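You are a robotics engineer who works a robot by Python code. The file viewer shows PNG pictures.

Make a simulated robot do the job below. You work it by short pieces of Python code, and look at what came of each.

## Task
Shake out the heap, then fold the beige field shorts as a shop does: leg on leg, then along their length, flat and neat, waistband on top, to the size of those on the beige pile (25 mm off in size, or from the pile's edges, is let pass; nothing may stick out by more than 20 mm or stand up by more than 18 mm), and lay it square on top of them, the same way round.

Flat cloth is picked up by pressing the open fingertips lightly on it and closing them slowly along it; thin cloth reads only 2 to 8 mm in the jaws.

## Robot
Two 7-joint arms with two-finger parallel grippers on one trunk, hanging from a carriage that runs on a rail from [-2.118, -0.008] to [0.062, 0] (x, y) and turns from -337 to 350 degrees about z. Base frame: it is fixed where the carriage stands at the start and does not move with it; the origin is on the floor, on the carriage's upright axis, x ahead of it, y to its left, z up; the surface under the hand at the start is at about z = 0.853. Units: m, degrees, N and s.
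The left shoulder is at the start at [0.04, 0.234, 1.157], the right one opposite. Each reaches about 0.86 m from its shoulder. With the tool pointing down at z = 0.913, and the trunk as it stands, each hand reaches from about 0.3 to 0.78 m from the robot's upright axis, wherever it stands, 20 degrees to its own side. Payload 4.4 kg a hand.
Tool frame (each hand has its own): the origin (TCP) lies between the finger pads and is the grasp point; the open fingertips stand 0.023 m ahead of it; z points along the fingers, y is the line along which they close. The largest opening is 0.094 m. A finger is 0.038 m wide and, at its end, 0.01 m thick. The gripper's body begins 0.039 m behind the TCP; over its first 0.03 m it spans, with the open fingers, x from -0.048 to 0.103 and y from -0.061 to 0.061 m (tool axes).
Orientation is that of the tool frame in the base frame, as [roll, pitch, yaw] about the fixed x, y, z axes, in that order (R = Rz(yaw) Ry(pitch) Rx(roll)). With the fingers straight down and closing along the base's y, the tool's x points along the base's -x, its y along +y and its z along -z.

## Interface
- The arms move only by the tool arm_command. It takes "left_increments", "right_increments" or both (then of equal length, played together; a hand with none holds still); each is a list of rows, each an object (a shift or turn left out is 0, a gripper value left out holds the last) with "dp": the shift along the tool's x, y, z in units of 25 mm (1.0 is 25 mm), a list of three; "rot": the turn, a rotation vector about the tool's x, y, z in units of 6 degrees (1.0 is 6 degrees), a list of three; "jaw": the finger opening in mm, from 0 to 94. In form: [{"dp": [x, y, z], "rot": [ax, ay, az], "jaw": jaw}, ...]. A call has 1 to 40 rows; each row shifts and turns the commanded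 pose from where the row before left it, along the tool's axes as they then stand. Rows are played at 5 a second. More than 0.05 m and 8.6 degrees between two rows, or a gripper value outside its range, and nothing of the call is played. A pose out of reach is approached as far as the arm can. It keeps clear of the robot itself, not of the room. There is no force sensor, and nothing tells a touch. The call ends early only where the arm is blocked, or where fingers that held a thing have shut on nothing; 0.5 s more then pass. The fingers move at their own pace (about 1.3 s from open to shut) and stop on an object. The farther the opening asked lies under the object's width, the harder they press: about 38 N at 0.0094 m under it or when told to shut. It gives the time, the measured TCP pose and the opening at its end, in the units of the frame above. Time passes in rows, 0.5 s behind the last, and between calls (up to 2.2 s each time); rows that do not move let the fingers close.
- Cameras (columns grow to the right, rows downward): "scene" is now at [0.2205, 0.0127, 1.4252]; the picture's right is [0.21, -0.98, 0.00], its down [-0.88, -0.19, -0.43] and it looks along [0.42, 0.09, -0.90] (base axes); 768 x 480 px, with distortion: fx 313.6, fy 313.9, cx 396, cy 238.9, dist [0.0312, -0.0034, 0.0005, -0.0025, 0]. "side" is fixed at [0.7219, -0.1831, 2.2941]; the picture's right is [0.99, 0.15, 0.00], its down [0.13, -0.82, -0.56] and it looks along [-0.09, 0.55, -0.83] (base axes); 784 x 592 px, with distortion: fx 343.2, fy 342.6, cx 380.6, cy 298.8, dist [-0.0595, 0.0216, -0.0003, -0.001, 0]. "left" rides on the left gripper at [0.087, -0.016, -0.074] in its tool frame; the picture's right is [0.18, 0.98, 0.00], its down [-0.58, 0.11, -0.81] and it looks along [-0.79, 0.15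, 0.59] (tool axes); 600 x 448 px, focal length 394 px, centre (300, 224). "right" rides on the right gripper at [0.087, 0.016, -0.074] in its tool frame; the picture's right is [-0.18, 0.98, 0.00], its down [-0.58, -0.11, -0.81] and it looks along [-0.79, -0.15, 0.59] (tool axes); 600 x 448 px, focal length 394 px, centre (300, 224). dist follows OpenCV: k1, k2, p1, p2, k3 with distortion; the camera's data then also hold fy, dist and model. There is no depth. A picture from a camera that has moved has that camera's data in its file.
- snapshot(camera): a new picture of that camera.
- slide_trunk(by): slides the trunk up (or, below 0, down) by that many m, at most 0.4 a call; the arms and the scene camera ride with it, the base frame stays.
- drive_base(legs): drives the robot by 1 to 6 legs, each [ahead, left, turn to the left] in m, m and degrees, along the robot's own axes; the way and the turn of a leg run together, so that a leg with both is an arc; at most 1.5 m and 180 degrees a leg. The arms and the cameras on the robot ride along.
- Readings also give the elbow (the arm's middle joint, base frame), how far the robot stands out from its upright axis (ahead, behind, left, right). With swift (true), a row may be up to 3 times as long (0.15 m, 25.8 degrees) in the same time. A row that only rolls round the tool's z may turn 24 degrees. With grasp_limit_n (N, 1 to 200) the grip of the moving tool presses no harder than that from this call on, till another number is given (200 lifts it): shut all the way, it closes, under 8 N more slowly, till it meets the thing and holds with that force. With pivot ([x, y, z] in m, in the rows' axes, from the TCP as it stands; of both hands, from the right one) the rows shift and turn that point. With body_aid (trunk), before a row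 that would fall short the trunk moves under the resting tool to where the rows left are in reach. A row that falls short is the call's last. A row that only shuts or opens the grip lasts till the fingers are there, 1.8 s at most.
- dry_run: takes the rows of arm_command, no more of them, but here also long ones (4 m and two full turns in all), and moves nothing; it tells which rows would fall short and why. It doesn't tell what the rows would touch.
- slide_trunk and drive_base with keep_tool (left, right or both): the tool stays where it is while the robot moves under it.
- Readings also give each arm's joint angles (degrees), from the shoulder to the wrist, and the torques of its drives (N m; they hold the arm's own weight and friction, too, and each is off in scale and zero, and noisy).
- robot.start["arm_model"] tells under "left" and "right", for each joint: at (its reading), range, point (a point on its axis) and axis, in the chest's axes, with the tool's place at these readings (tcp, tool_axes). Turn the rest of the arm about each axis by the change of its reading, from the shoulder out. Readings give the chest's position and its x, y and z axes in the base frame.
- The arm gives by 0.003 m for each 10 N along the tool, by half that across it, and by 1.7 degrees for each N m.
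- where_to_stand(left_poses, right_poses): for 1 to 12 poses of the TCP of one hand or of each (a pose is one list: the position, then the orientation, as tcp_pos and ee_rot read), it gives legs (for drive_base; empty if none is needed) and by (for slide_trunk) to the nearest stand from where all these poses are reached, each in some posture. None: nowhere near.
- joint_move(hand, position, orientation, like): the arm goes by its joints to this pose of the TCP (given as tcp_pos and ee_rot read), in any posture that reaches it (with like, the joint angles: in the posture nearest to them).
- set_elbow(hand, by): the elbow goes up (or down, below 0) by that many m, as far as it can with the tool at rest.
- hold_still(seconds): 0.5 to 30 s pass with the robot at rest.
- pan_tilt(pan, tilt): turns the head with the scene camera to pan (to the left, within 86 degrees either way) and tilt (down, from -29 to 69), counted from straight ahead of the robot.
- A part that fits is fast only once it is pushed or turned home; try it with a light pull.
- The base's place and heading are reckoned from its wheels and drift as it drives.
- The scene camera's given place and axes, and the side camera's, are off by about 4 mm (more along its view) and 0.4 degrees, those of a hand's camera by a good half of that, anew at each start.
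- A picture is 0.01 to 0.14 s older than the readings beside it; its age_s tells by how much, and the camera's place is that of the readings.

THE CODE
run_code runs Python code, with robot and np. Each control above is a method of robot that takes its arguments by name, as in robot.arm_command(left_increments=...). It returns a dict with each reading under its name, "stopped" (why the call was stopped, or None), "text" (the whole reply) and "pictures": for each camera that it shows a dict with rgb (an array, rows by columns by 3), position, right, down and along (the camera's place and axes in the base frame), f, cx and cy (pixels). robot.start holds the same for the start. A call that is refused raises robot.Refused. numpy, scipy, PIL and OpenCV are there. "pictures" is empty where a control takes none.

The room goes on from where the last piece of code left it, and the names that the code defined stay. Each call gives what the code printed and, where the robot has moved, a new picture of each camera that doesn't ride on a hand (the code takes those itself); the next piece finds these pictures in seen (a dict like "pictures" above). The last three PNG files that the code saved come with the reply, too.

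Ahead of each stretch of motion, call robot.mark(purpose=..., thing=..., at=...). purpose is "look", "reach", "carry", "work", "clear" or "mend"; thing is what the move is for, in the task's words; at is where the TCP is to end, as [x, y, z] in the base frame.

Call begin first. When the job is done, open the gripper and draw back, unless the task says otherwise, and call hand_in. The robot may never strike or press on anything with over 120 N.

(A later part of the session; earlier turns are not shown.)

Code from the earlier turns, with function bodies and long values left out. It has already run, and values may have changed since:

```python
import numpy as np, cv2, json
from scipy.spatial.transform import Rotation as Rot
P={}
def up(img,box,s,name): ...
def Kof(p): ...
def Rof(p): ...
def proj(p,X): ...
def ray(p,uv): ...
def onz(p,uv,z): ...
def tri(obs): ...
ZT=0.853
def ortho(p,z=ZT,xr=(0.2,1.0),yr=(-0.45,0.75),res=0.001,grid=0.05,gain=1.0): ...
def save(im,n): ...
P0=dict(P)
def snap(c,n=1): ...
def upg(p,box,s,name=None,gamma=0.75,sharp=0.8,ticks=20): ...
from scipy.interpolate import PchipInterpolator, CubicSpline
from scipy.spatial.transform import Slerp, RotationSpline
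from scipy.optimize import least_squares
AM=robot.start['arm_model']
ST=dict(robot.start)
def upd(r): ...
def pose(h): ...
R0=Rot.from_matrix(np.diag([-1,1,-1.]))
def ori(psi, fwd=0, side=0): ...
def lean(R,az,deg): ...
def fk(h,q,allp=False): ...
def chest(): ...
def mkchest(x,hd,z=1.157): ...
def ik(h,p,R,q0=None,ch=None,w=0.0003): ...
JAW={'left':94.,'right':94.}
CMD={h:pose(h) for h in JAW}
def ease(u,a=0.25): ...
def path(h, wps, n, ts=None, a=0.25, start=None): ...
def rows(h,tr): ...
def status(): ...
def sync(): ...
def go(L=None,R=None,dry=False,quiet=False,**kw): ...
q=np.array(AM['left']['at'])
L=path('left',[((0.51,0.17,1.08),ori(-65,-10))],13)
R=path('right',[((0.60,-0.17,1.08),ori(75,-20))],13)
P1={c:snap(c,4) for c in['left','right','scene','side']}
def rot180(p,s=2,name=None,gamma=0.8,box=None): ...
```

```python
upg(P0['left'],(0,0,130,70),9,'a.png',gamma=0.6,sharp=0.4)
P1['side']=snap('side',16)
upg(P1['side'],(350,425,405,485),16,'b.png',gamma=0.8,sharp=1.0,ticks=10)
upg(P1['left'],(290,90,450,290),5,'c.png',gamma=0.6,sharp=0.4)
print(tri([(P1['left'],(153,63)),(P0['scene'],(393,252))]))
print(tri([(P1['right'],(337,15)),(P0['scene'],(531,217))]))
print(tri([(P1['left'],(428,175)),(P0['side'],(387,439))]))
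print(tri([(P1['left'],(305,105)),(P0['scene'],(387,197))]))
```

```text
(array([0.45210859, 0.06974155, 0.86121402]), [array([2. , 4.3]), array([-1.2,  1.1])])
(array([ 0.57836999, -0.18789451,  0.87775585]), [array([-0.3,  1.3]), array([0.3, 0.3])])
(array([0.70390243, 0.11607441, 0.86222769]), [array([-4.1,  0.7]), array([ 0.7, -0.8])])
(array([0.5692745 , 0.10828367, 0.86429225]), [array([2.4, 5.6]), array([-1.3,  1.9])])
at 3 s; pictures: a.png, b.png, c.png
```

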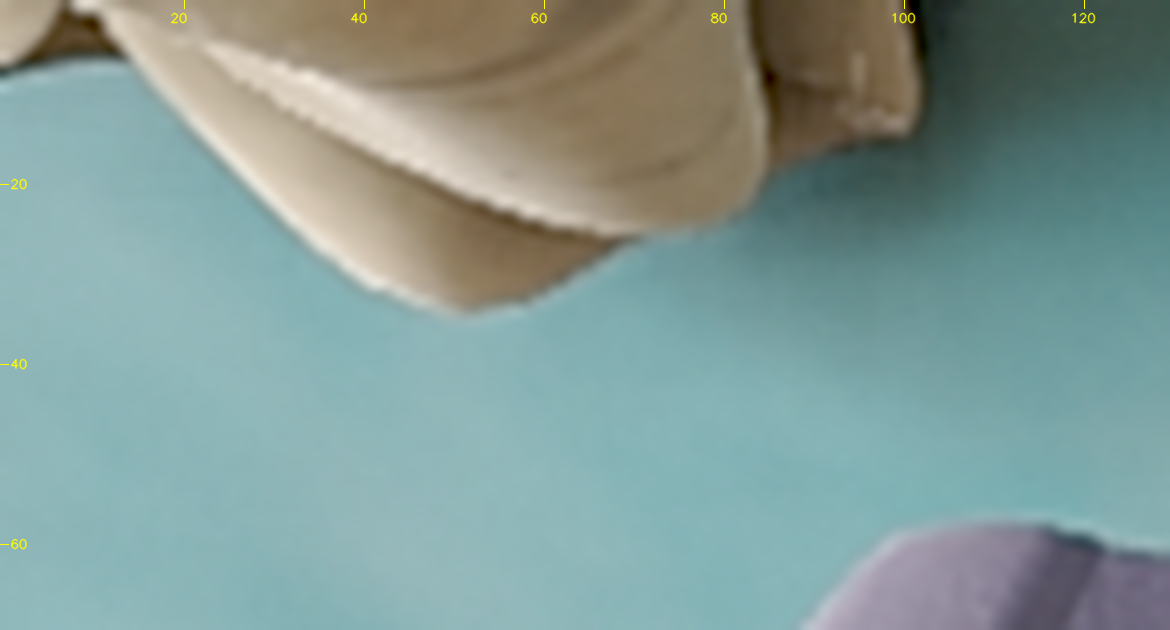

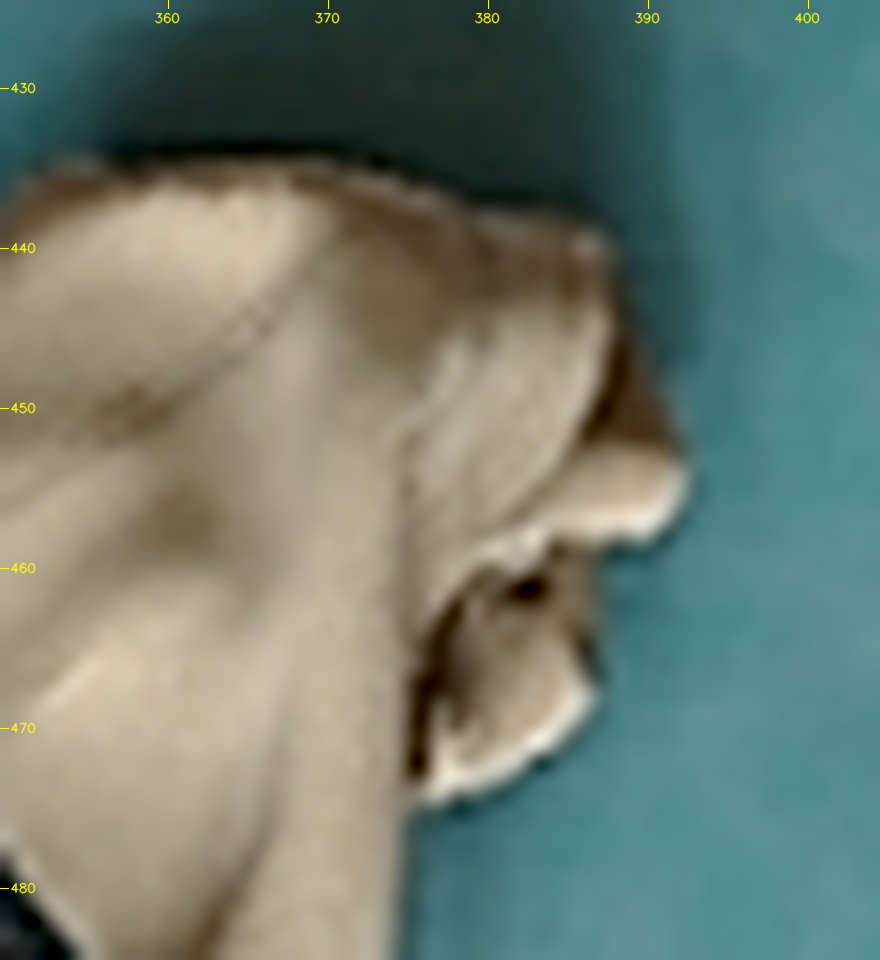

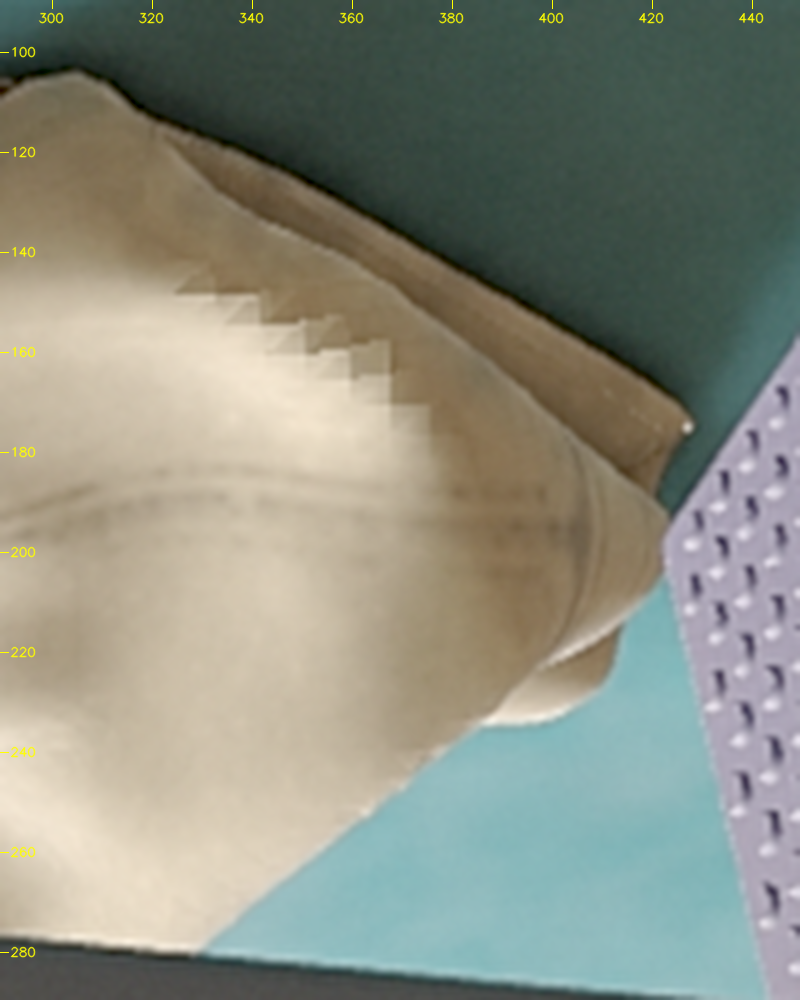

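```python
print(tri([(P1['left'],(423,196)),(P0['left'],(82,21)),(P0['side'],(386.5,443))]))
print(tri([(P1['left'],(423,196)),(P0['left'],(82,21))]))
print('hem',tri([(P1['left'],(428,175)),(P0['left'],(101,13))]))
print('lobe',tri([(P1['left'],(408,228)),(P0['left'],(52,34))]))
# epipolar sweep along the seam in the left picture
for uv in [(405,194),(380,192),(340,186),(280,196),(220,210),(165,224)]:
    print(uv)
    for z in (0.88,0.90,0.92,0.94,0.96):
        X=onz(P1['left'],[uv],z)[0]; print('   ',np.round(X,3),'scene',np.round(proj(P0['scene'],X)[0],1),'side',np.round(proj(P0['side'],X)[0],1),'L0',np.round(proj(P0['left'],X)[0],1))
```

```text
(array([0.70618643, 0.1002145 , 0.87624001]), [array([-6.1,  0.4]), array([-1.2, -0.5]), array([ 1.2, -1.3])])
(array([0.69483135, 0.11114743, 0.89552223]), [array([-0.6,  1. ]), array([ 1.2, -0.1])])
hem (array([0.6899163 , 0.12616106, 0.88345173]), [array([-0.3,  0.5]), array([ 0.5, -0.1])])
lobe (array([0.7201772 , 0.07170507, 0.88757718]), [array([ 0.1, -0.2]), array([-0.2, -0. ])])
(405, 194)
    [0.691 0.098 0.88 ] scene [402.1 150.2] side [383.9 441.6] L0 [73.1  7.3]
    [0.675 0.107 0.9  ] scene [396.7 148.8] side [380.2 437.4] L0 [71.7  2.3]
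    [0.66  0.116 0.92 ] scene [390.8 147.2] side [376.5 433.2] L0 [70.2 -3.3]
    [0.644 0.125 0.94 ] scene [384.4 145.5] side [372.8 428.9] L0 [68.4 -9.7]
    [0.628 0.134 0.96 ] scene [377.5 143.7] side [369.  424.5] L0 [ 66.4 -17.1]
(380, 192)
    [0.67  0.086 0.88 ] scene [405.4 158.7] side [378.  443.8] L0 [ 54.2 -17.7]
    [0.655 0.096 0.9  ] scene [399.7 156.9] side [374.7 439.5] L0 [ 53.  -22.6]
    [0.641 0.106 0.92 ] scene [393.6 155. ] side [371.3 435.1] L0 [ 51.7 -28.1]
    [0.627 0.116 0.94 ] scene [387.  152.9] side [367.9 430.6] L0 [ 50.2 -34.4]
    [0.612 0.126 0.96 ] scene [380.  150.7] side [364.5 426.1] L0 [ 48.5 -41.5]
(340, 186)
    [0.634 0.07  0.88 ] scene [409.4 173. ] side [368.2 446.4] L0 [ 22.7 -64.5]
    [0.622 0.081 0.9  ] scene [403.4 170.6] side [365.5 441.9] L0 [ 21.9 -69.1]
    [0.61  0.093 0.92 ] scene [397.  168.1] side [362.7 437.4] L0 [ 21.  -74.3]
    [0.598 0.104 0.94 ] scene [390.1 165.4] side [360.  432.7] L0 [ 20.  -80.2]
    [0.586 0.115 0.96 ] scene [382.7 162.5] side [357.2 428. ] L0 [ 18.8 -87. ]
(280, 196)
    [0.594 0.029 0.88 ] scene [425.3 191.5] side [356.1 455.9] L0 [ -52.1 -133.6]
    [0.585 0.043 0.9  ] scene [418.5 188.3] side [354.2 450.7] L0 [ -51.8 -137.6]
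    [0.576 0.057 0.92 ] scene [411.3 185. ] side [352.2 445.5] L0 [ -51.4 -142.1]
    [0.567 0.071 0.94 ] scene [403.5 181.4] side [350.2 440.2] L0 [ -51.  -147.2]
    [0.558 0.085 0.96 ] scene [395.2 177.5] side [348.2 434.8] L0 [ -50.5 -153. ]
(220, 210)
    [ 0.556 -0.018  0.88 ] scene [445.2 211.2] side [343.8 467.3] L0 [-156.  -221.5]
    [ 0.549 -0.001  0.9  ] scene [437.4 207.2] side [342.6 461.3] L0 [-153.7 -224.5]
    [0.543 0.017 0.92 ] scene [429.1 202.9] side [341.4 455.3] L0 [-151.1 -227.7]
    [0.537 0.034 0.94 ] scene [420.3 198.3] side [340.1 449.2] L0 [-148.2 -231.4]
    [0.53  0.051 0.96 ] scene [410.8 193.4] side [338.9 443. ] L0 [-144.9 -235.5]
(165, 224)
    [ 0.519 -0.065  0.88 ] scene [466.5 231.3] side [331.5 479. ] L0 [-289.  -331.5]
    [ 0.515 -0.044  0.9  ] scene [457.6 226.3] side [331.1 472.2] L0 [-283.5 -332.5]
    [ 0.512 -0.024  0.92 ] scene [448.1 221. ] side [330.7 465.3] L0 [-277.4 -333.6]
    [ 0.508 -0.003  0.94 ] scene [438.  215.4] side [330.3 458.4] L0 [-270.6 -334.9]
    [0.504 0.017 0.96 ] scene [427.3 209.4] side [329.8 451.4] L0 [-263.  -336.3]
at 3 s; pictures: none, as the robot has not moved
```

```python
P0['right']=P['right']
upg(P0['left'],(350,0,600,230),4,'a.png',gamma=0.8,sharp=0.4,ticks=20)
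upg(P0['right'],(200,0,600,200),3,'b.png',gamma=0.8,sharp=0.4,ticks=20)
a=upg(P1['scene'],(300,110,380,195),8,gamma=0.7,ticks=10); b=upg(P1['scene'],(530,100,610,185),8,gamma=0.7,ticks=10)
def tips(p,R,w):
    return np.array([p+R.apply([x,s*y,0.023]) for s in(-1,1) for y in(w/2,w/2+0.01) for x in(-0.019,0.019)])
for im,h,o in((a,'left',(300,110)),(b,'right',(530,100))):
    for uv in proj(P1['scene'],tips(*pose(h),0.094)): cv2.circle(im,tuple(((uv-o+0.5)*8).astype(int)),3,(255,0,0),-1)
save(np.hstack([a,b]),'c.png')
HP={0:{h:(np.array(robot.start[h+'_tcp_pos']),Rot.from_euler('xyz',robot.start[h+'_ee_rot'],degrees=True)) for h in JAW},1:{h:pose(h) for h in JAW}}
```

```text
at 3 s; pictures: a.png, b.png, c.png
```

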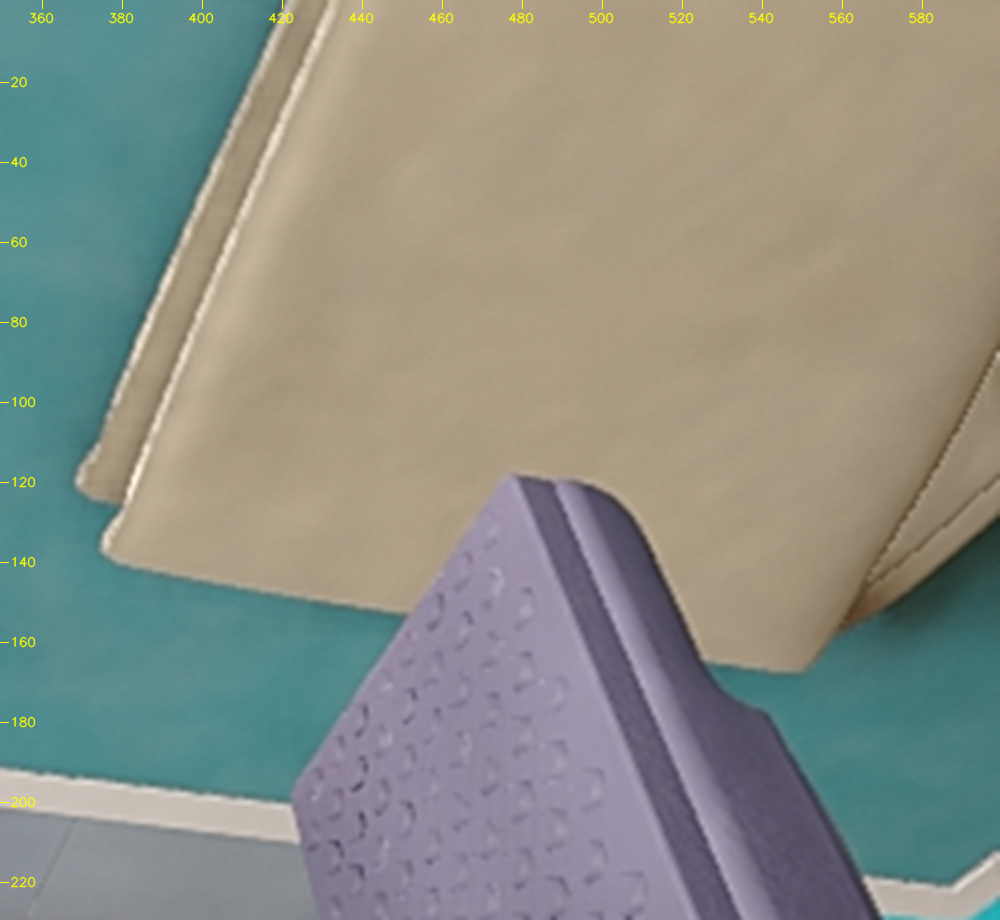

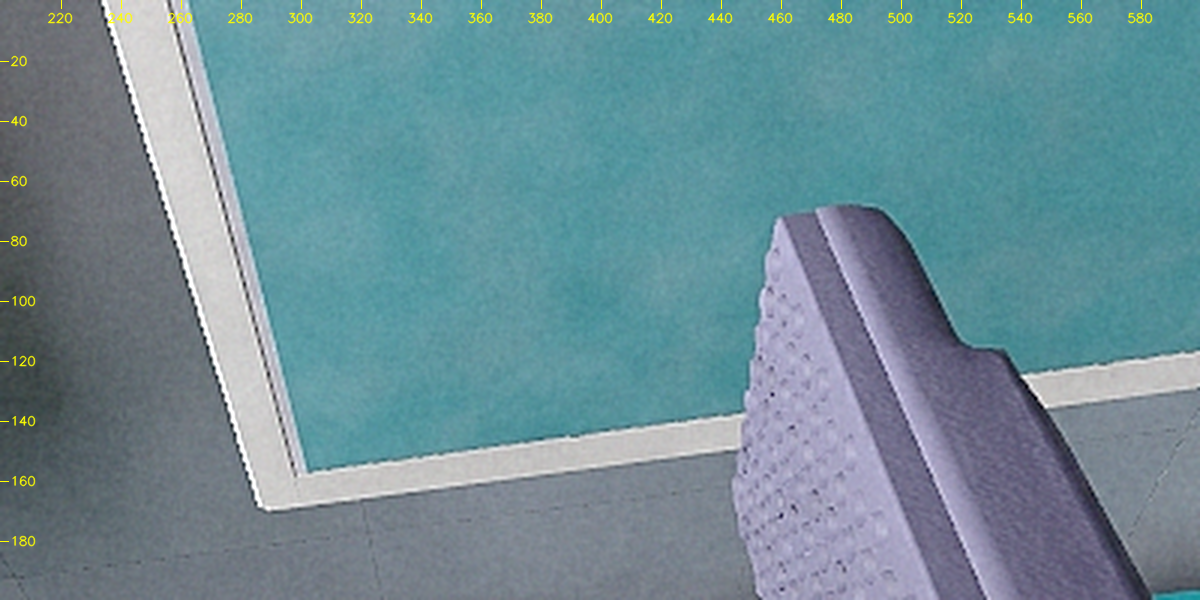

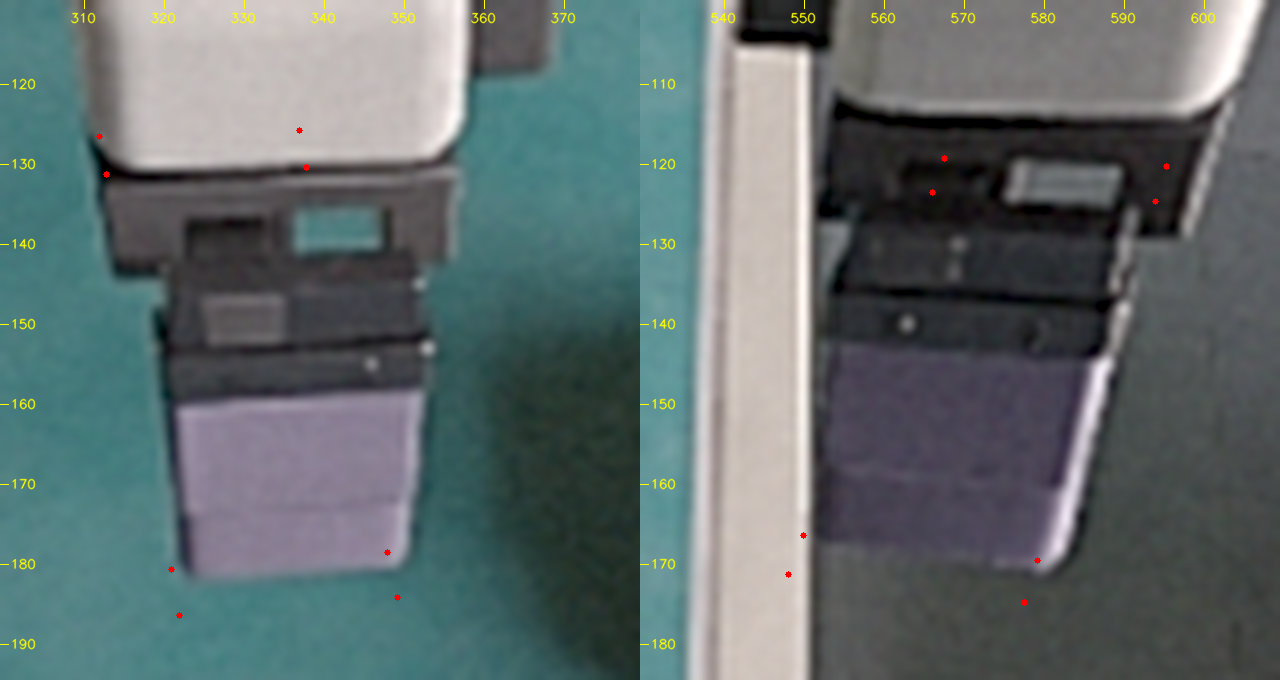

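```python
from scipy.ndimage import map_coordinates
CAL={c:np.zeros(6) for c in['scene','side','left','right']}
def cor(p,c,d=None):
    d=CAL[c] if d is None else d
    M=Rof(p); U,_,Vt=np.linalg.svd(M); M=U@Vt
    M2=cv2.Rodrigues(np.array(d[:3],float))[0].T@M
    q=dict(p); q['right'],q['down'],q['along']=M2; q['position']=p['position']+M.T@d[3:]; return q
def teal(p):
    a=p['rgb'].astype(float); return (a[...,0])
MAT=np.array([0.272,0.953,-0.205,0.915,0.0,0.853])
def edgepts(m,e,t):
    x0,x1,y0,y1,th,z=m; t=np.asarray(t,float)
    P_={'near':np.c_[np.full_like(t,x0),t],'far':np.c_[np.full_like(t,x1),t],'r':np.c_[t,np.full_like(t,y0)],'l':np.c_[t,np.full_like(t,y1)]}[e]
    c=np.array([0.6,0.3]); Q=(P_-c)@np.array([[np.cos(th),np.sin(th)],[-np.sin(th),np.cos(th)]])+c
    return np.c_[Q,np.full(len(t),z)]
OUT={'near':(-1,0,0),'far':(1,0,0),'r':(0,-1,0),'l':(0,1,0)}
def findedge(p,e,m=None):
    m=MAT if m is None else m
    ts=np.arange(-0.17,0.88,0.02) if e in('near','far') else np.arange(0.3,0.93,0.015)
    a=p['rgb'].astype(float); res=[]
    for X in edgepts(m,e,ts):
        s=np.arange(-0.03,0.022,0.0004); uv=proj(p,X+np.outer(s,OUT[e]))
        if uv.min()<1 or uv[:,0].max()>a.shape[1]-2 or uv[:,1].max()>a.shape[0]-2: continue
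        c=np.stack([map_coordinates(a[...,k],[uv[:,1],uv[:,0]],order=1) for k in range(3)],1)
        ratio=c[:,0]/(c[:,1]+1)
        if ratio[:10].max()>0.66 or c[:10,1].min()<40 or c[:10,2].mean()>1.2*c[:10,1].mean(): continue
        k=np.argmax(ratio>0.88)
        if k<15: continue
        k2=min(k+8,len(s)-1); hi=c[k:k2+1,0].max(); lo=c[:10,0].mean()
        if hi<lo+50: continue
        j=np.argmax(c[:,0]>(lo+hi)/2); res.append(uv[j])
    return np.array(res).reshape(-1,2)
LO=[]
for c,p in [('scene',P0['scene']),('side',P1['side']),('left',P0['left']),('right',P0['right']),('right',P1['right']),('left',P1['left'])]:
    for e in OUT:
        u=findedge(p,e)
        if len(u)>=4: LO.append((c,p,e,u)); print(c,e,len(u))
PO=[[('scene',P0['scene'],(164,68.3)),('side',P0['side'],(426.5,311.7)),('left',P0['left'],(550,167))],
    [('scene',P0['scene'],(269.3,88)),('side',P0['side'],(420.7,363.5)),('left',P0['left'],(375.5,137))],
    [('scene',P0['scene'],(274.3,98.5)),('left',P0['left'],(369,120))],
    [('left',P1['left'],(153,63)),('scene',P0['scene'],(393,252.5)),('side',P0['side'],(322,440.3))],
    [('left',P1['left'],(428,175)),('left',P0['left'],(101,13)),('side',P0['side'],(387,439))],
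    [('right',P1['right'],(337,15)),('scene',P0['scene'],(531.3,217))]]
KO=[('scene',P1['scene'],HP[1]['left'][0]+HP[1]['left'][1].apply([0,-0.0555,0.0215]),(336.5,181)),
    ('scene',P1['scene'],HP[1]['right'][0]+HP[1]['right'][1].apply([0,0.0555,0.0215]),(566,169))]
def bundle():
    global MAT
    cs=list(CAL); X0=[tri([(cor(p,c),uv) for c,p,uv in o])[0] for o in PO]
    def f(v,show=False):
        d={c:v[6*i:6*i+6] for i,c in enumerate(cs)}; m=v[24:30]; Xs=v[30:].reshape(-1,3); r=[]
        for c in cs:
            k=1 if c in('scene','side') else 0.6
            r+=list(d[c][:3]/np.radians(0.3*k))+list(d[c][3:]/(np.array([0.003,0.003,0.005])*k))
        r.append((m[5]-0.853)/0.0015)
        for c,p,e,u in LO:
            q=cor(p,c,d[c]); A,B=edgepts(m,e,[0.0,1.0]); n=np.cross(A-q['position'],B-q['position']); n/=np.linalg.norm(n)
            x=ray(q,u)@n*p['f']; r+=list(x/(0.5*np.sqrt(max(len(u)/4,1))))
            if show: print(c,e,np.round([np.median(x),x.std()],2))
        for o,X in zip(PO,Xs):
            for c,p,uv in o:
                x=proj(cor(p,c,d[c]),X)[0]-uv; r+=list(x/(1.5 if c in JAW else 0.8))
                if show: print(c,np.round(X,4),np.round(x,1))
        for c,p,X,uv in KO:
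            x=proj(cor(p,c,d[c]),X)[0]-uv; r+=list(x/1.2)
            if show: print('K',np.round(x,1))
        return np.array(r)
    s=least_squares(f,np.r_[np.concatenate([CAL[c] for c in cs]),MAT,np.ravel(X0)],loss='soft_l1',x_scale=0.003)
    f(s.x,True)
    for i,c in enumerate(cs): CAL[c]=s.x[6*i:6*i+6]; print(c,np.round(np.degrees(CAL[c][:3]),2),np.round(CAL[c][3:]*1000,1))
    MAT=s.x[24:30]; print(MAT)
print([ (proj(p,X),uv) for c,p,X,uv in KO])
bundle()
```

```text
scene near 43
scene far 53
scene r 23
scene l 30
side near 40
side far 53
side r 28
side l 43
left far 24
right far 14
right r 15
right r 13
[(array([[335.55487373, 183.80536575]]), (336.5, 181)), (array([[562.82937766, 171.49090631]]), (566, 169))]
scene near [0.04 0.08]
scene far [-0.02  0.11]
scene r [-0.11  0.15]
scene l [0.08 0.06]
side near [-0.06  0.11]
side far [-0.06  0.11]
side r [0.06 0.06]
side l [-0.06  0.11]
left far [0.02 0.11]
right far [-0.01  0.14]
right r [-0.08  0.15]
right r [-0.09  0.21]
scene [0.8083 0.728  0.8816] [0.2 0.1]
side [0.8083 0.728  0.8816] [-0.3 -0.4]
left [0.8083 0.728  0.8816] [0.1 0.5]
scene [0.8058 0.4565 0.8765] [-0.   0.4]
side [0.8058 0.4565 0.8765] [-0.1 -0.6]
left [0.8058 0.4565 0.8765] [-0.5  0.9]
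scene [0.7895 0.4433 0.8626] [-0.2  0.3]
left [0.7895 0.4433 0.8626] [-0.4  0.5]
left [0.4495 0.0694 0.861 ] [ 0.  -0.5]
scene [0.4495 0.0694 0.861 ] [ 0.  -0.4]
side [0.4495 0.0694 0.861 ] [-0.5  0.6]
left [0.7045 0.1164 0.8642] [-0.3 -0.1]
left [0.7045 0.1164 0.8642] [0.1 0.4]
side [0.7045 0.1164 0.8642] [-0.2  0. ]
right [ 0.5787 -0.1877  0.8688] [-0.   0.1]
scene [ 0.5787 -0.1877  0.8688] [0.1 0.1]
K [ 0.4 -0. ]
K [-0.6 -0.3]
scene [-0.3  -0.21 -0.07] [-0.4  1.4  1.2]
side [ 0.07  0.14 -0.05] [ 0.2 -0.3  3.5]
left [-0.13 -0.1  -0.01] [-1.2  0.9  1.8]
right [ 0.    0.03 -0.09] [-0.4  0.1  0.2]
[ 0.2710183   0.94714761 -0.20009329  0.92132448  0.0020896   0.85303201]
at 3 s; pictures: none, as the robot has not moved
```

```python
_snap=snap
def snap(c,n=2):
    p=_snap(c,n); q=cor(p,c); q['raw']=p; q['cam']=c; return q
C0={c:cor(P0[c],c) for c in P0}; C1={c:cor(P1[c],c) for c in P1}
print('nose',tri([(C1['left'],(423,196)),(C0['left'],(82,21)),(C0['side'],(386.5,443))]))
print('nose',tri([(C1['left'],(423,196)),(C0['left'],(82,21))]))
print('lobe',tri([(C1['left'],(408,228)),(C0['left'],(52,34))]))
print('lobe',tri([(C1['left'],(408,228)),(C0['left'],(52,34)),(C0['side'],(392,455)),(C0['scene'],(422,137))]))
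print('band edge',tri([(C1['left'],(400,222)),(C0['left'],(45,18))]))
for uv in [(405,194),(380,192),(340,186),(280,196),(220,210),(165,224)]:
    print(uv)
    for z in (0.87,0.89,0.91,0.93):
        X=onz(C1['left'],[uv],z)[0]; print('   ',np.round(X,3),'scene',np.round(proj(C0['scene'],X)[0],1),'side',np.round(proj(C0['side'],X)[0],1),'L0',np.round(proj(C0['left'],X)[0],1))
save(np.hstack([ortho(C1[c],z=0.89,xr=(0.5,0.8),yr=(-0.08,0.18),res=0.0005) for c in('left','scene','side')]),'a.png')
for n,(a,b) in dict(farL=((164,68.3),(426.5,311.7)),farR=((269,88),(420.7,363.5)),waistL=((138,159),(369,320)),hem=((115,128),(386.5,305)),hem2=((111,123),(389.5,302.5))).items():
    print(n,tri([(C0['scene'],a),(C0['side'],b)]))
save(np.hstack([ortho(C0['scene'],z=0.881,xr=(0.48,0.86),yr=(0.4,0.8),res=0.0005,gain=1.3),ortho(C1['side'],z=0.881,xr=(0.48,0.86),yr=(0.4,0.8),res=0.0005)]),'b.png')
```

```text
nose (array([0.70725981, 0.10045389, 0.87877723]), [array([-1.9,  0.5]), array([-0.6, -1. ]), array([ 0.5, -0.5])])
nose (array([0.70697579, 0.10220775, 0.88060989]), [array([-0.3,  0.4]), array([ 0.5, -0. ])])
lobe (array([0.73222063, 0.06176339, 0.87396349]), [array([ 0.7, -0.8]), array([-1.1, -0.1])])
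lobe (array([0.73308119, 0.06132804, 0.8739348 ]), [array([ 0.9, -0.2]), array([-1.3,  0.6]), array([ 0.2, -0.7]), array([0.8, 1. ])])
band edge (array([0.70492056, 0.07067339, 0.89037213]), [array([-0.4,  0.5]), array([0.7, 0. ])])
(405, 194)
    [0.699 0.09  0.87 ] scene [407.6 148.7] side [384.5 445.4] L0 [71.2  6. ]
    [0.683 0.099 0.89 ] scene [402.3 147.3] side [380.9 441.3] L0 [69.9  1.1]
    [0.667 0.108 0.91 ] scene [396.6 145.7] side [377.2 437. ] L0 [68.3 -4.4]
    [0.651 0.118 0.93 ] scene [390.4 144.1] side [373.4 432.7] L0 [ 66.5 -10.7]
(380, 192)
    [0.677 0.078 0.87 ] scene [410.9 157.3] side [378.4 447.7] L0 [ 52.  -19.4]
    [0.662 0.088 0.89 ] scene [405.4 155.6] side [375.1 443.4] L0 [ 50.8 -24.2]
    [0.648 0.098 0.91 ] scene [399.5 153.7] side [371.8 439. ] L0 [ 49.4 -29.6]
    [0.634 0.108 0.93 ] scene [393.2 151.7] side [368.4 434.5] L0 [ 47.9 -35.7]
(340, 186)
    [0.639 0.062 0.87 ] scene [415. 172.] side [368.2 450.5] L0 [ 19.9 -66.9]
    [0.628 0.073 0.89 ] scene [409.3 169.7] side [365.6 446. ] L0 [ 19.  -71.5]
    [0.616 0.084 0.91 ] scene [403.1 167.2] side [362.9 441.4] L0 [ 18.  -76.6]
    [0.604 0.095 0.93 ] scene [396.4 164.5] side [360.1 436.7] L0 [ 16.9 -82.5]
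(280, 196)
    [0.599 0.019 0.87 ] scene [431.4 190.9] side [355.8 460.3] L0 [ -56.5 -137.2]
    [0.589 0.033 0.89 ] scene [424.8 187.8] side [353.9 455.1] L0 [ -56.3 -141.2]
    [0.58  0.047 0.91 ] scene [417.8 184.5] side [351.9 449.9] L0 [ -56.1 -145.8]
    [0.571 0.061 0.93 ] scene [410.3 181. ] side [349.9 444.6] L0 [ -55.9 -150.9]
(220, 210)
    [ 0.559 -0.03   0.87 ] scene [452.  211.2] side [343.  472.2] L0 [-163.  -227.1]
    [ 0.552 -0.012  0.89 ] scene [444.4 207.2] side [341.8 466.2] L0 [-161.  -230.2]
    [0.546 0.005 0.91 ] scene [436.3 203. ] side [340.6 460.1] L0 [-158.7 -233.6]
    [0.54  0.022 0.93 ] scene [427.7 198.5] side [339.4 454. ] L0 [-156.2 -237.4]
(165, 224)
    [ 0.521 -0.078  0.87 ] scene [474.  231.9] side [330.2 484.5] L0 [-300.  -340.1]
    [ 0.517 -0.058  0.89 ] scene [465.3 227. ] side [329.8 477.6] L0 [-295.  -341.4]
    [ 0.513 -0.037  0.91 ] scene [456.  221.7] side [329.4 470.7] L0 [-289.4 -342.8]
    [ 0.509 -0.016  0.93 ] scene [446.3 216.2] side [329.  463.7] L0 [-283.1 -344.4]
farL (array([0.8091038 , 0.72748498, 0.88118042]), [array([0.7, 0.1]), array([-0.1, -0.3])])
farR (array([0.80606334, 0.4551907 , 0.87739009]), [array([0.7, 0.2]), array([-0.1, -0.3])])
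waistL (array([0.54073261, 0.63966701, 0.87983807]), [array([ 1.4, -0. ]), array([-0.2, -0.4])])
hem (array([0.61092017, 0.73942809, 0.87593626]), [array([1., 0.]), array([-0.2, -0.3])])
hem2 (array([0.62324564, 0.75734542, 0.87482636]), [array([1.1, 0. ]), array([-0.2, -0.3])])
at 3 s; pictures: a.png, b.png
```

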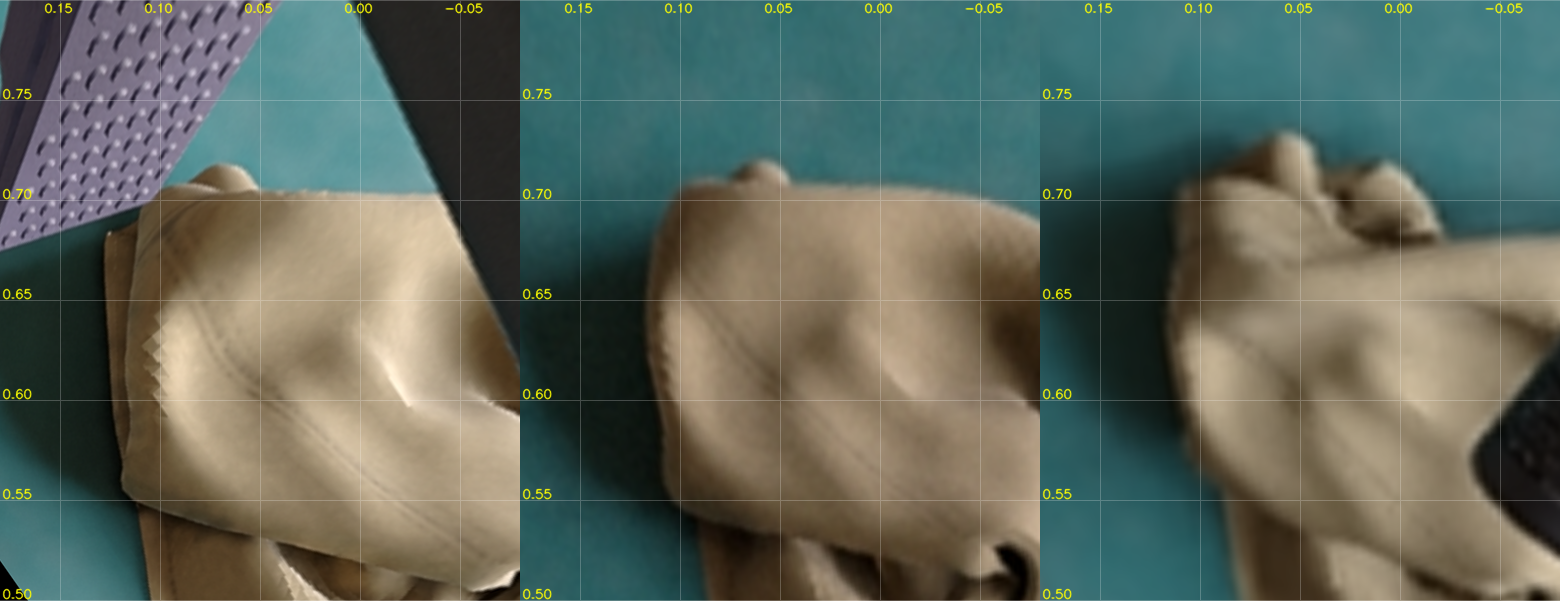

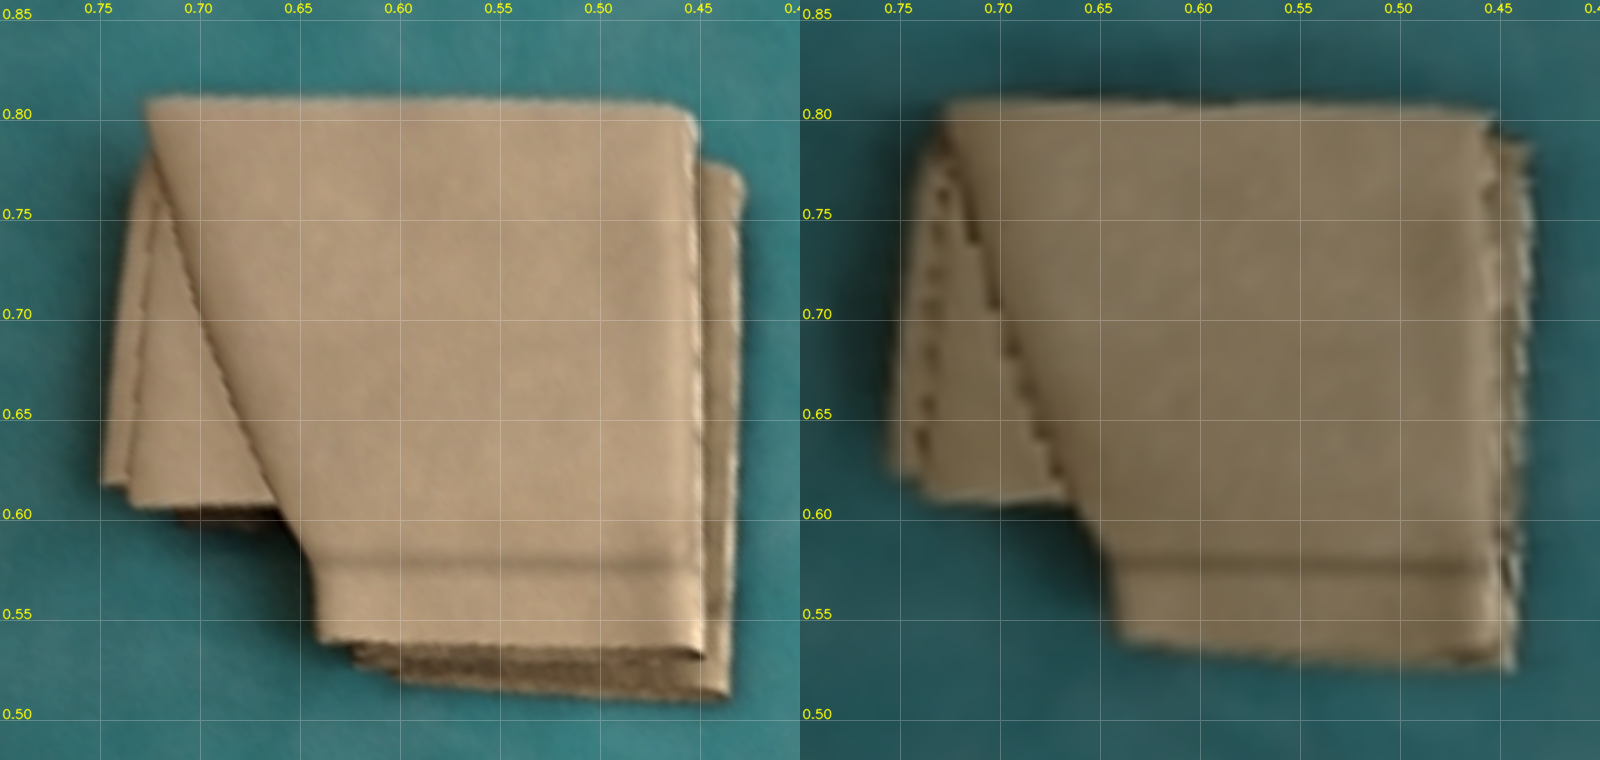

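```python
Rg=ori(28,-8); tip=np.array([0.675,0.088,0.879]); g=tip-Rg.apply([0,0,0.023])
L=path('left',[(g+[-0.025,0.012,0.085],ori(20,-8),76),(g+[0,0,0.03],Rg,76),(g,Rg,76)],20,ts=[0.68,0.87,1.0])
r=go(L,dry=True); print(ik('left',g,Rg))
if 'every row' in r['text']:
    robot.mark(purpose='reach',thing='waistband of the shorts in the heap',at=list(g))
    go(L)
    a=snap('left')
    go(path('left',[(None,None,0)],8,a=0))
    b=snap('left')
    save(np.hstack([a['rgb'],b['rgb']]),'l.png')
```

```text
left 20 rows; max step mm 23.2 deg 8.3
every row is in reach
(array([  88.98833463,    6.12251627, -112.23732568,   40.79276205,
        113.73957507,  -78.85157646,   59.00978972]), np.float64(3.9801176771181e-07), np.float64(0.0))
left [0.6779 0.0897 0.9018] err [0.1 0.2 0. ] mm 0.2 deg; grip 0.076 q [90.3, 5.7, -116.3, 41.1, 117.5, -77.4, 58.5] tq [27.89, 1.99, 4.91, -1.56, 0.27, -0.21, 0.1] elbow [0.416, 0.243, 1.145]
right [ 0.6003 -0.1701  1.0801] err [ 0.3 -0.1  0.1] mm 0.2 deg; grip 0.0939 q [108.3, 21.9, -108.6, 75.9, 101.0, -101.4, -25.2] tq [20.75, -1.29, 7.45, -2.31, -0.25, -0.04, -0.18] elbow [0.383, -0.347, 1.26]
t 7.5 chest [0.0001, 0.0, 1.1568] [0.0013, 0.0039, 0.1] stopped None
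left [0.678  0.0897 0.9021] err [0.2 0.2 0.3] mm 0.1 deg; grip 0.0059 q [90.3, 5.7, -116.1, 41.0, 117.6, -77.4, 58.5] tq [28.16, 1.71, 4.04, -2.33, 0.14, -0.19, 0.11] elbow [0.415, 0.244, 1.145]
right [ 0.6003 -0.1702  1.0801] err [ 0.3 -0.2  0.1] mm 0.2 deg; grip 0.0939 q [108.3, 21.9, -108.6, 75.9, 101.0, -101.4, -25.2] tq [20.72, -1.41, 7.62, -2.24, -0.26, -0.06, -0.16] elbow [0.383, -0.347, 1.26]
t 11.5 chest [0.0, -0.0001, 1.1568] [0.0013, 0.0039, 0.1] stopped None
at 12 s; pictures: scene, side, l.png
```

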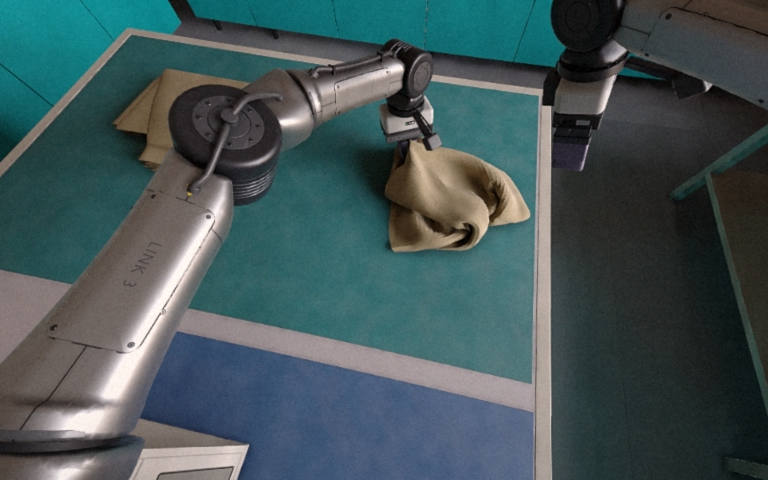

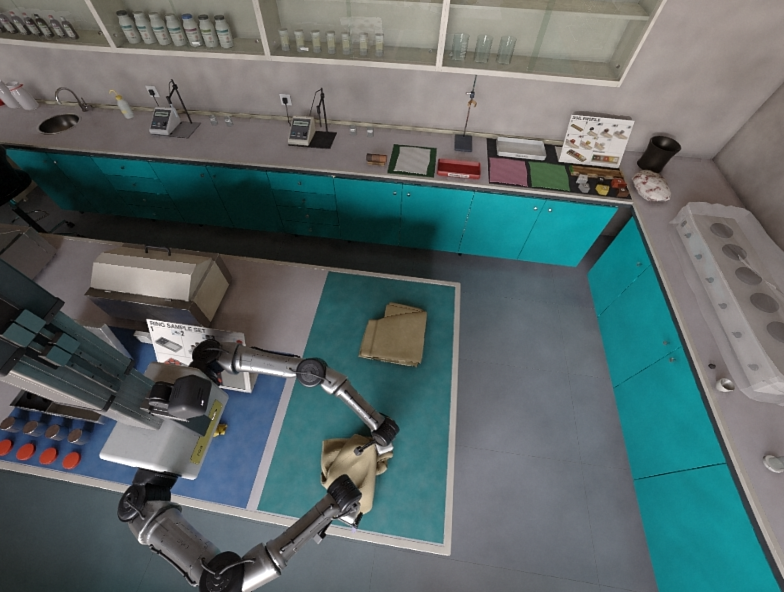

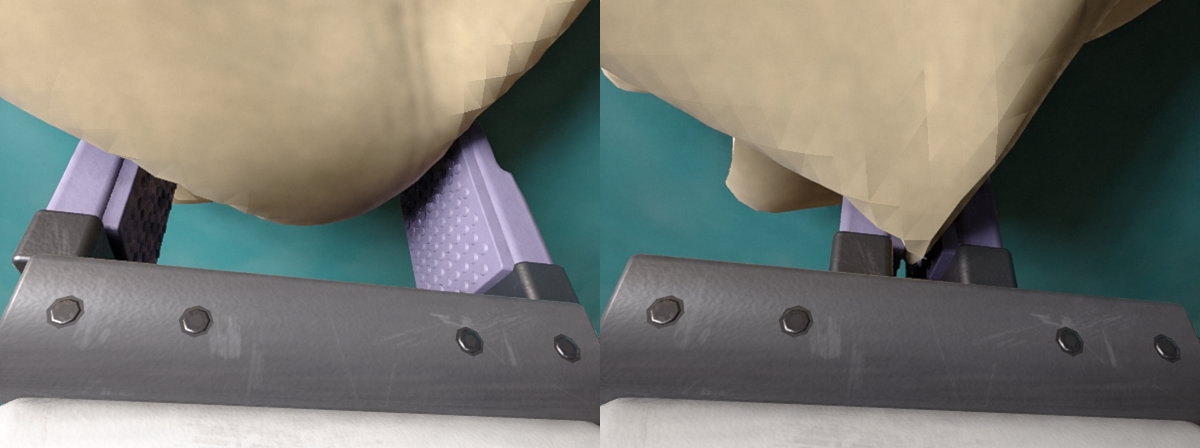

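```python
L=path('left',[((0.66,0.085,1.02),ori(26,0)),((0.62,0.11,1.25),ori(10,30)),((0.60,0.13,1.44),ori(0,55))],22)
r=go(L,dry=True); print(ik('left',L[-1][0],L[-1][1]))
if 'every row' in r['text']:
    robot.mark(purpose='work',thing='lift the heap of shorts to shake it out',at=[0.60,0.13,1.44])
    go(L)
    S={c:snap(c) for c in['left','right','scene','side']}
    save(np.hstack([S['left']['rgb'],S['right']['rgb']]),'l.png')
    upg(S['side'],(260,340,460,540),4,'s.png')
```

```text
left 22 rows; max step mm 33.2 deg 4.8
every row is in reach
(array([113.83179718,  22.01976368, -60.27480809,  79.57641535,
        58.31797506, -99.48111982,  47.21461847]), np.float64(1.8780797328007458e-05), np.float64(0.004251710809963905))
left [0.6006 0.1296 1.44  ] err [ 0.6 -0.4  0. ] mm 0.3 deg; grip 0.0057 q [144.7, 23.7, -112.6, 79.3, 94.4, -67.9, 54.7] tq [19.99, 0.09, 5.55, -5.47, -0.7, 0.64, 0.1] elbow [0.254, 0.358, 1.44]
right [ 0.6    -0.1701  1.0799] err [ 0.  -0.1 -0.1] mm 0.2 deg; grip 0.0939 q [108.2, 22.0, -108.6, 75.9, 101.0, -101.3, -25.2] tq [20.5, -0.9, 7.51, -2.01, -0.28, 0.01, -0.11] elbow [0.3839, -0.347, 1.26]
t 16.3 chest [-0.0001, -0.0001, 1.1572] [0.0013, 0.0039, 0.1] stopped None
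at 20 s; pictures: scene, side, l.png, s.png
```

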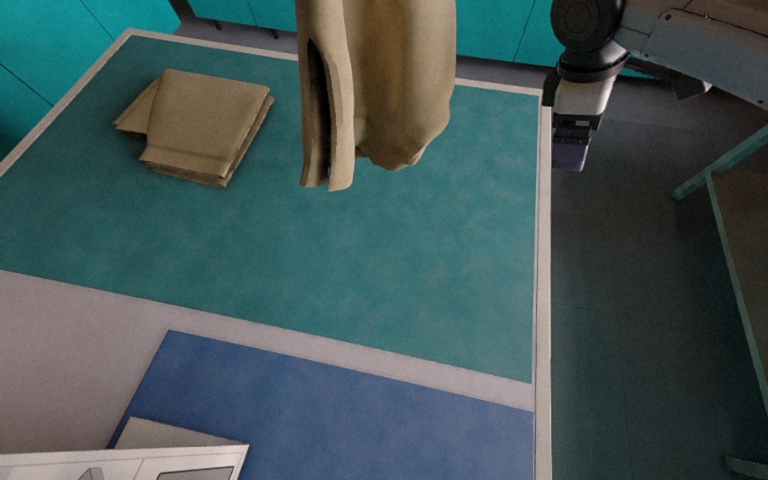

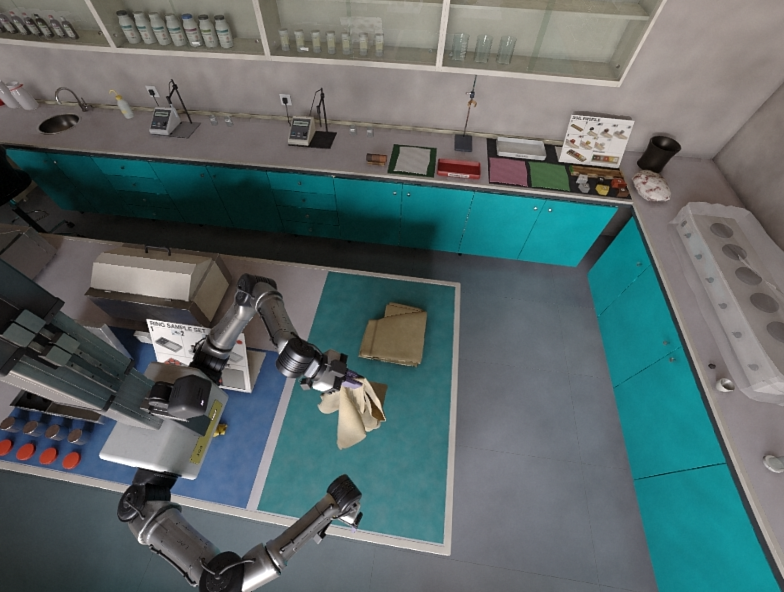

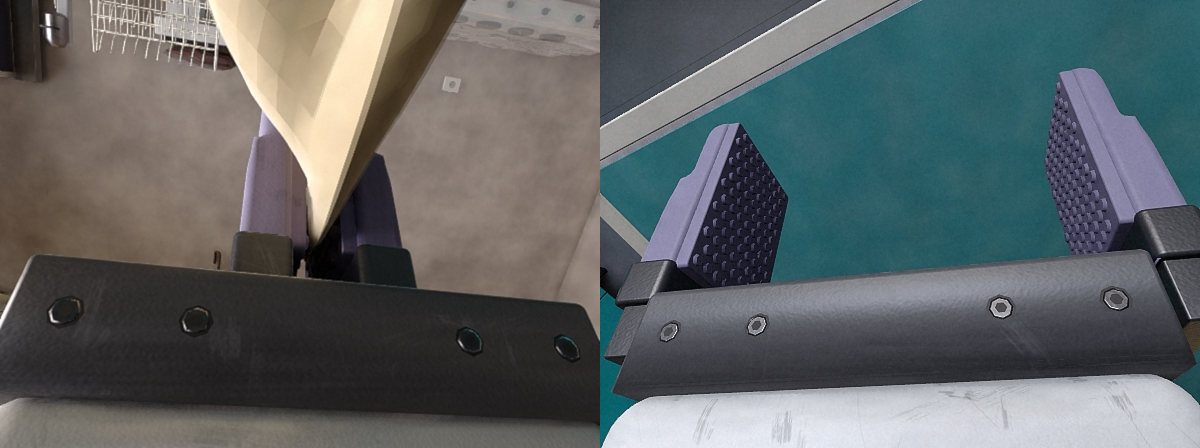

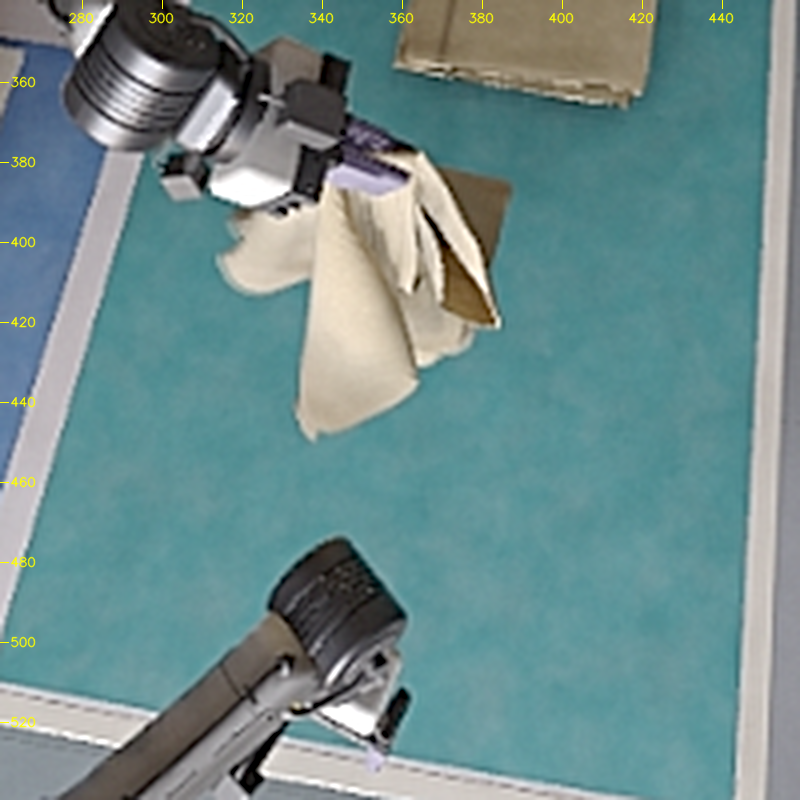

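```python
robot.mark(purpose='look',thing='ends of the waistband of the hanging shorts',at=list(CMD['left'][0]))
upd(robot.pan_tilt(pan=12,tilt=32))
S={c:snap(c,6) for c in['scene','side']}
print(S['scene']['position'])
upg(S['scene'],(220,0,540,400),3,'a.png',gamma=0.7)
upg(S['side'],(305,360,400,460),10,'s.png',gamma=1.2,ticks=10);
```

```text
[0.24866259 0.01913256 1.46820024]
at 25 s; pictures: scene, side, a.png, s.png
```

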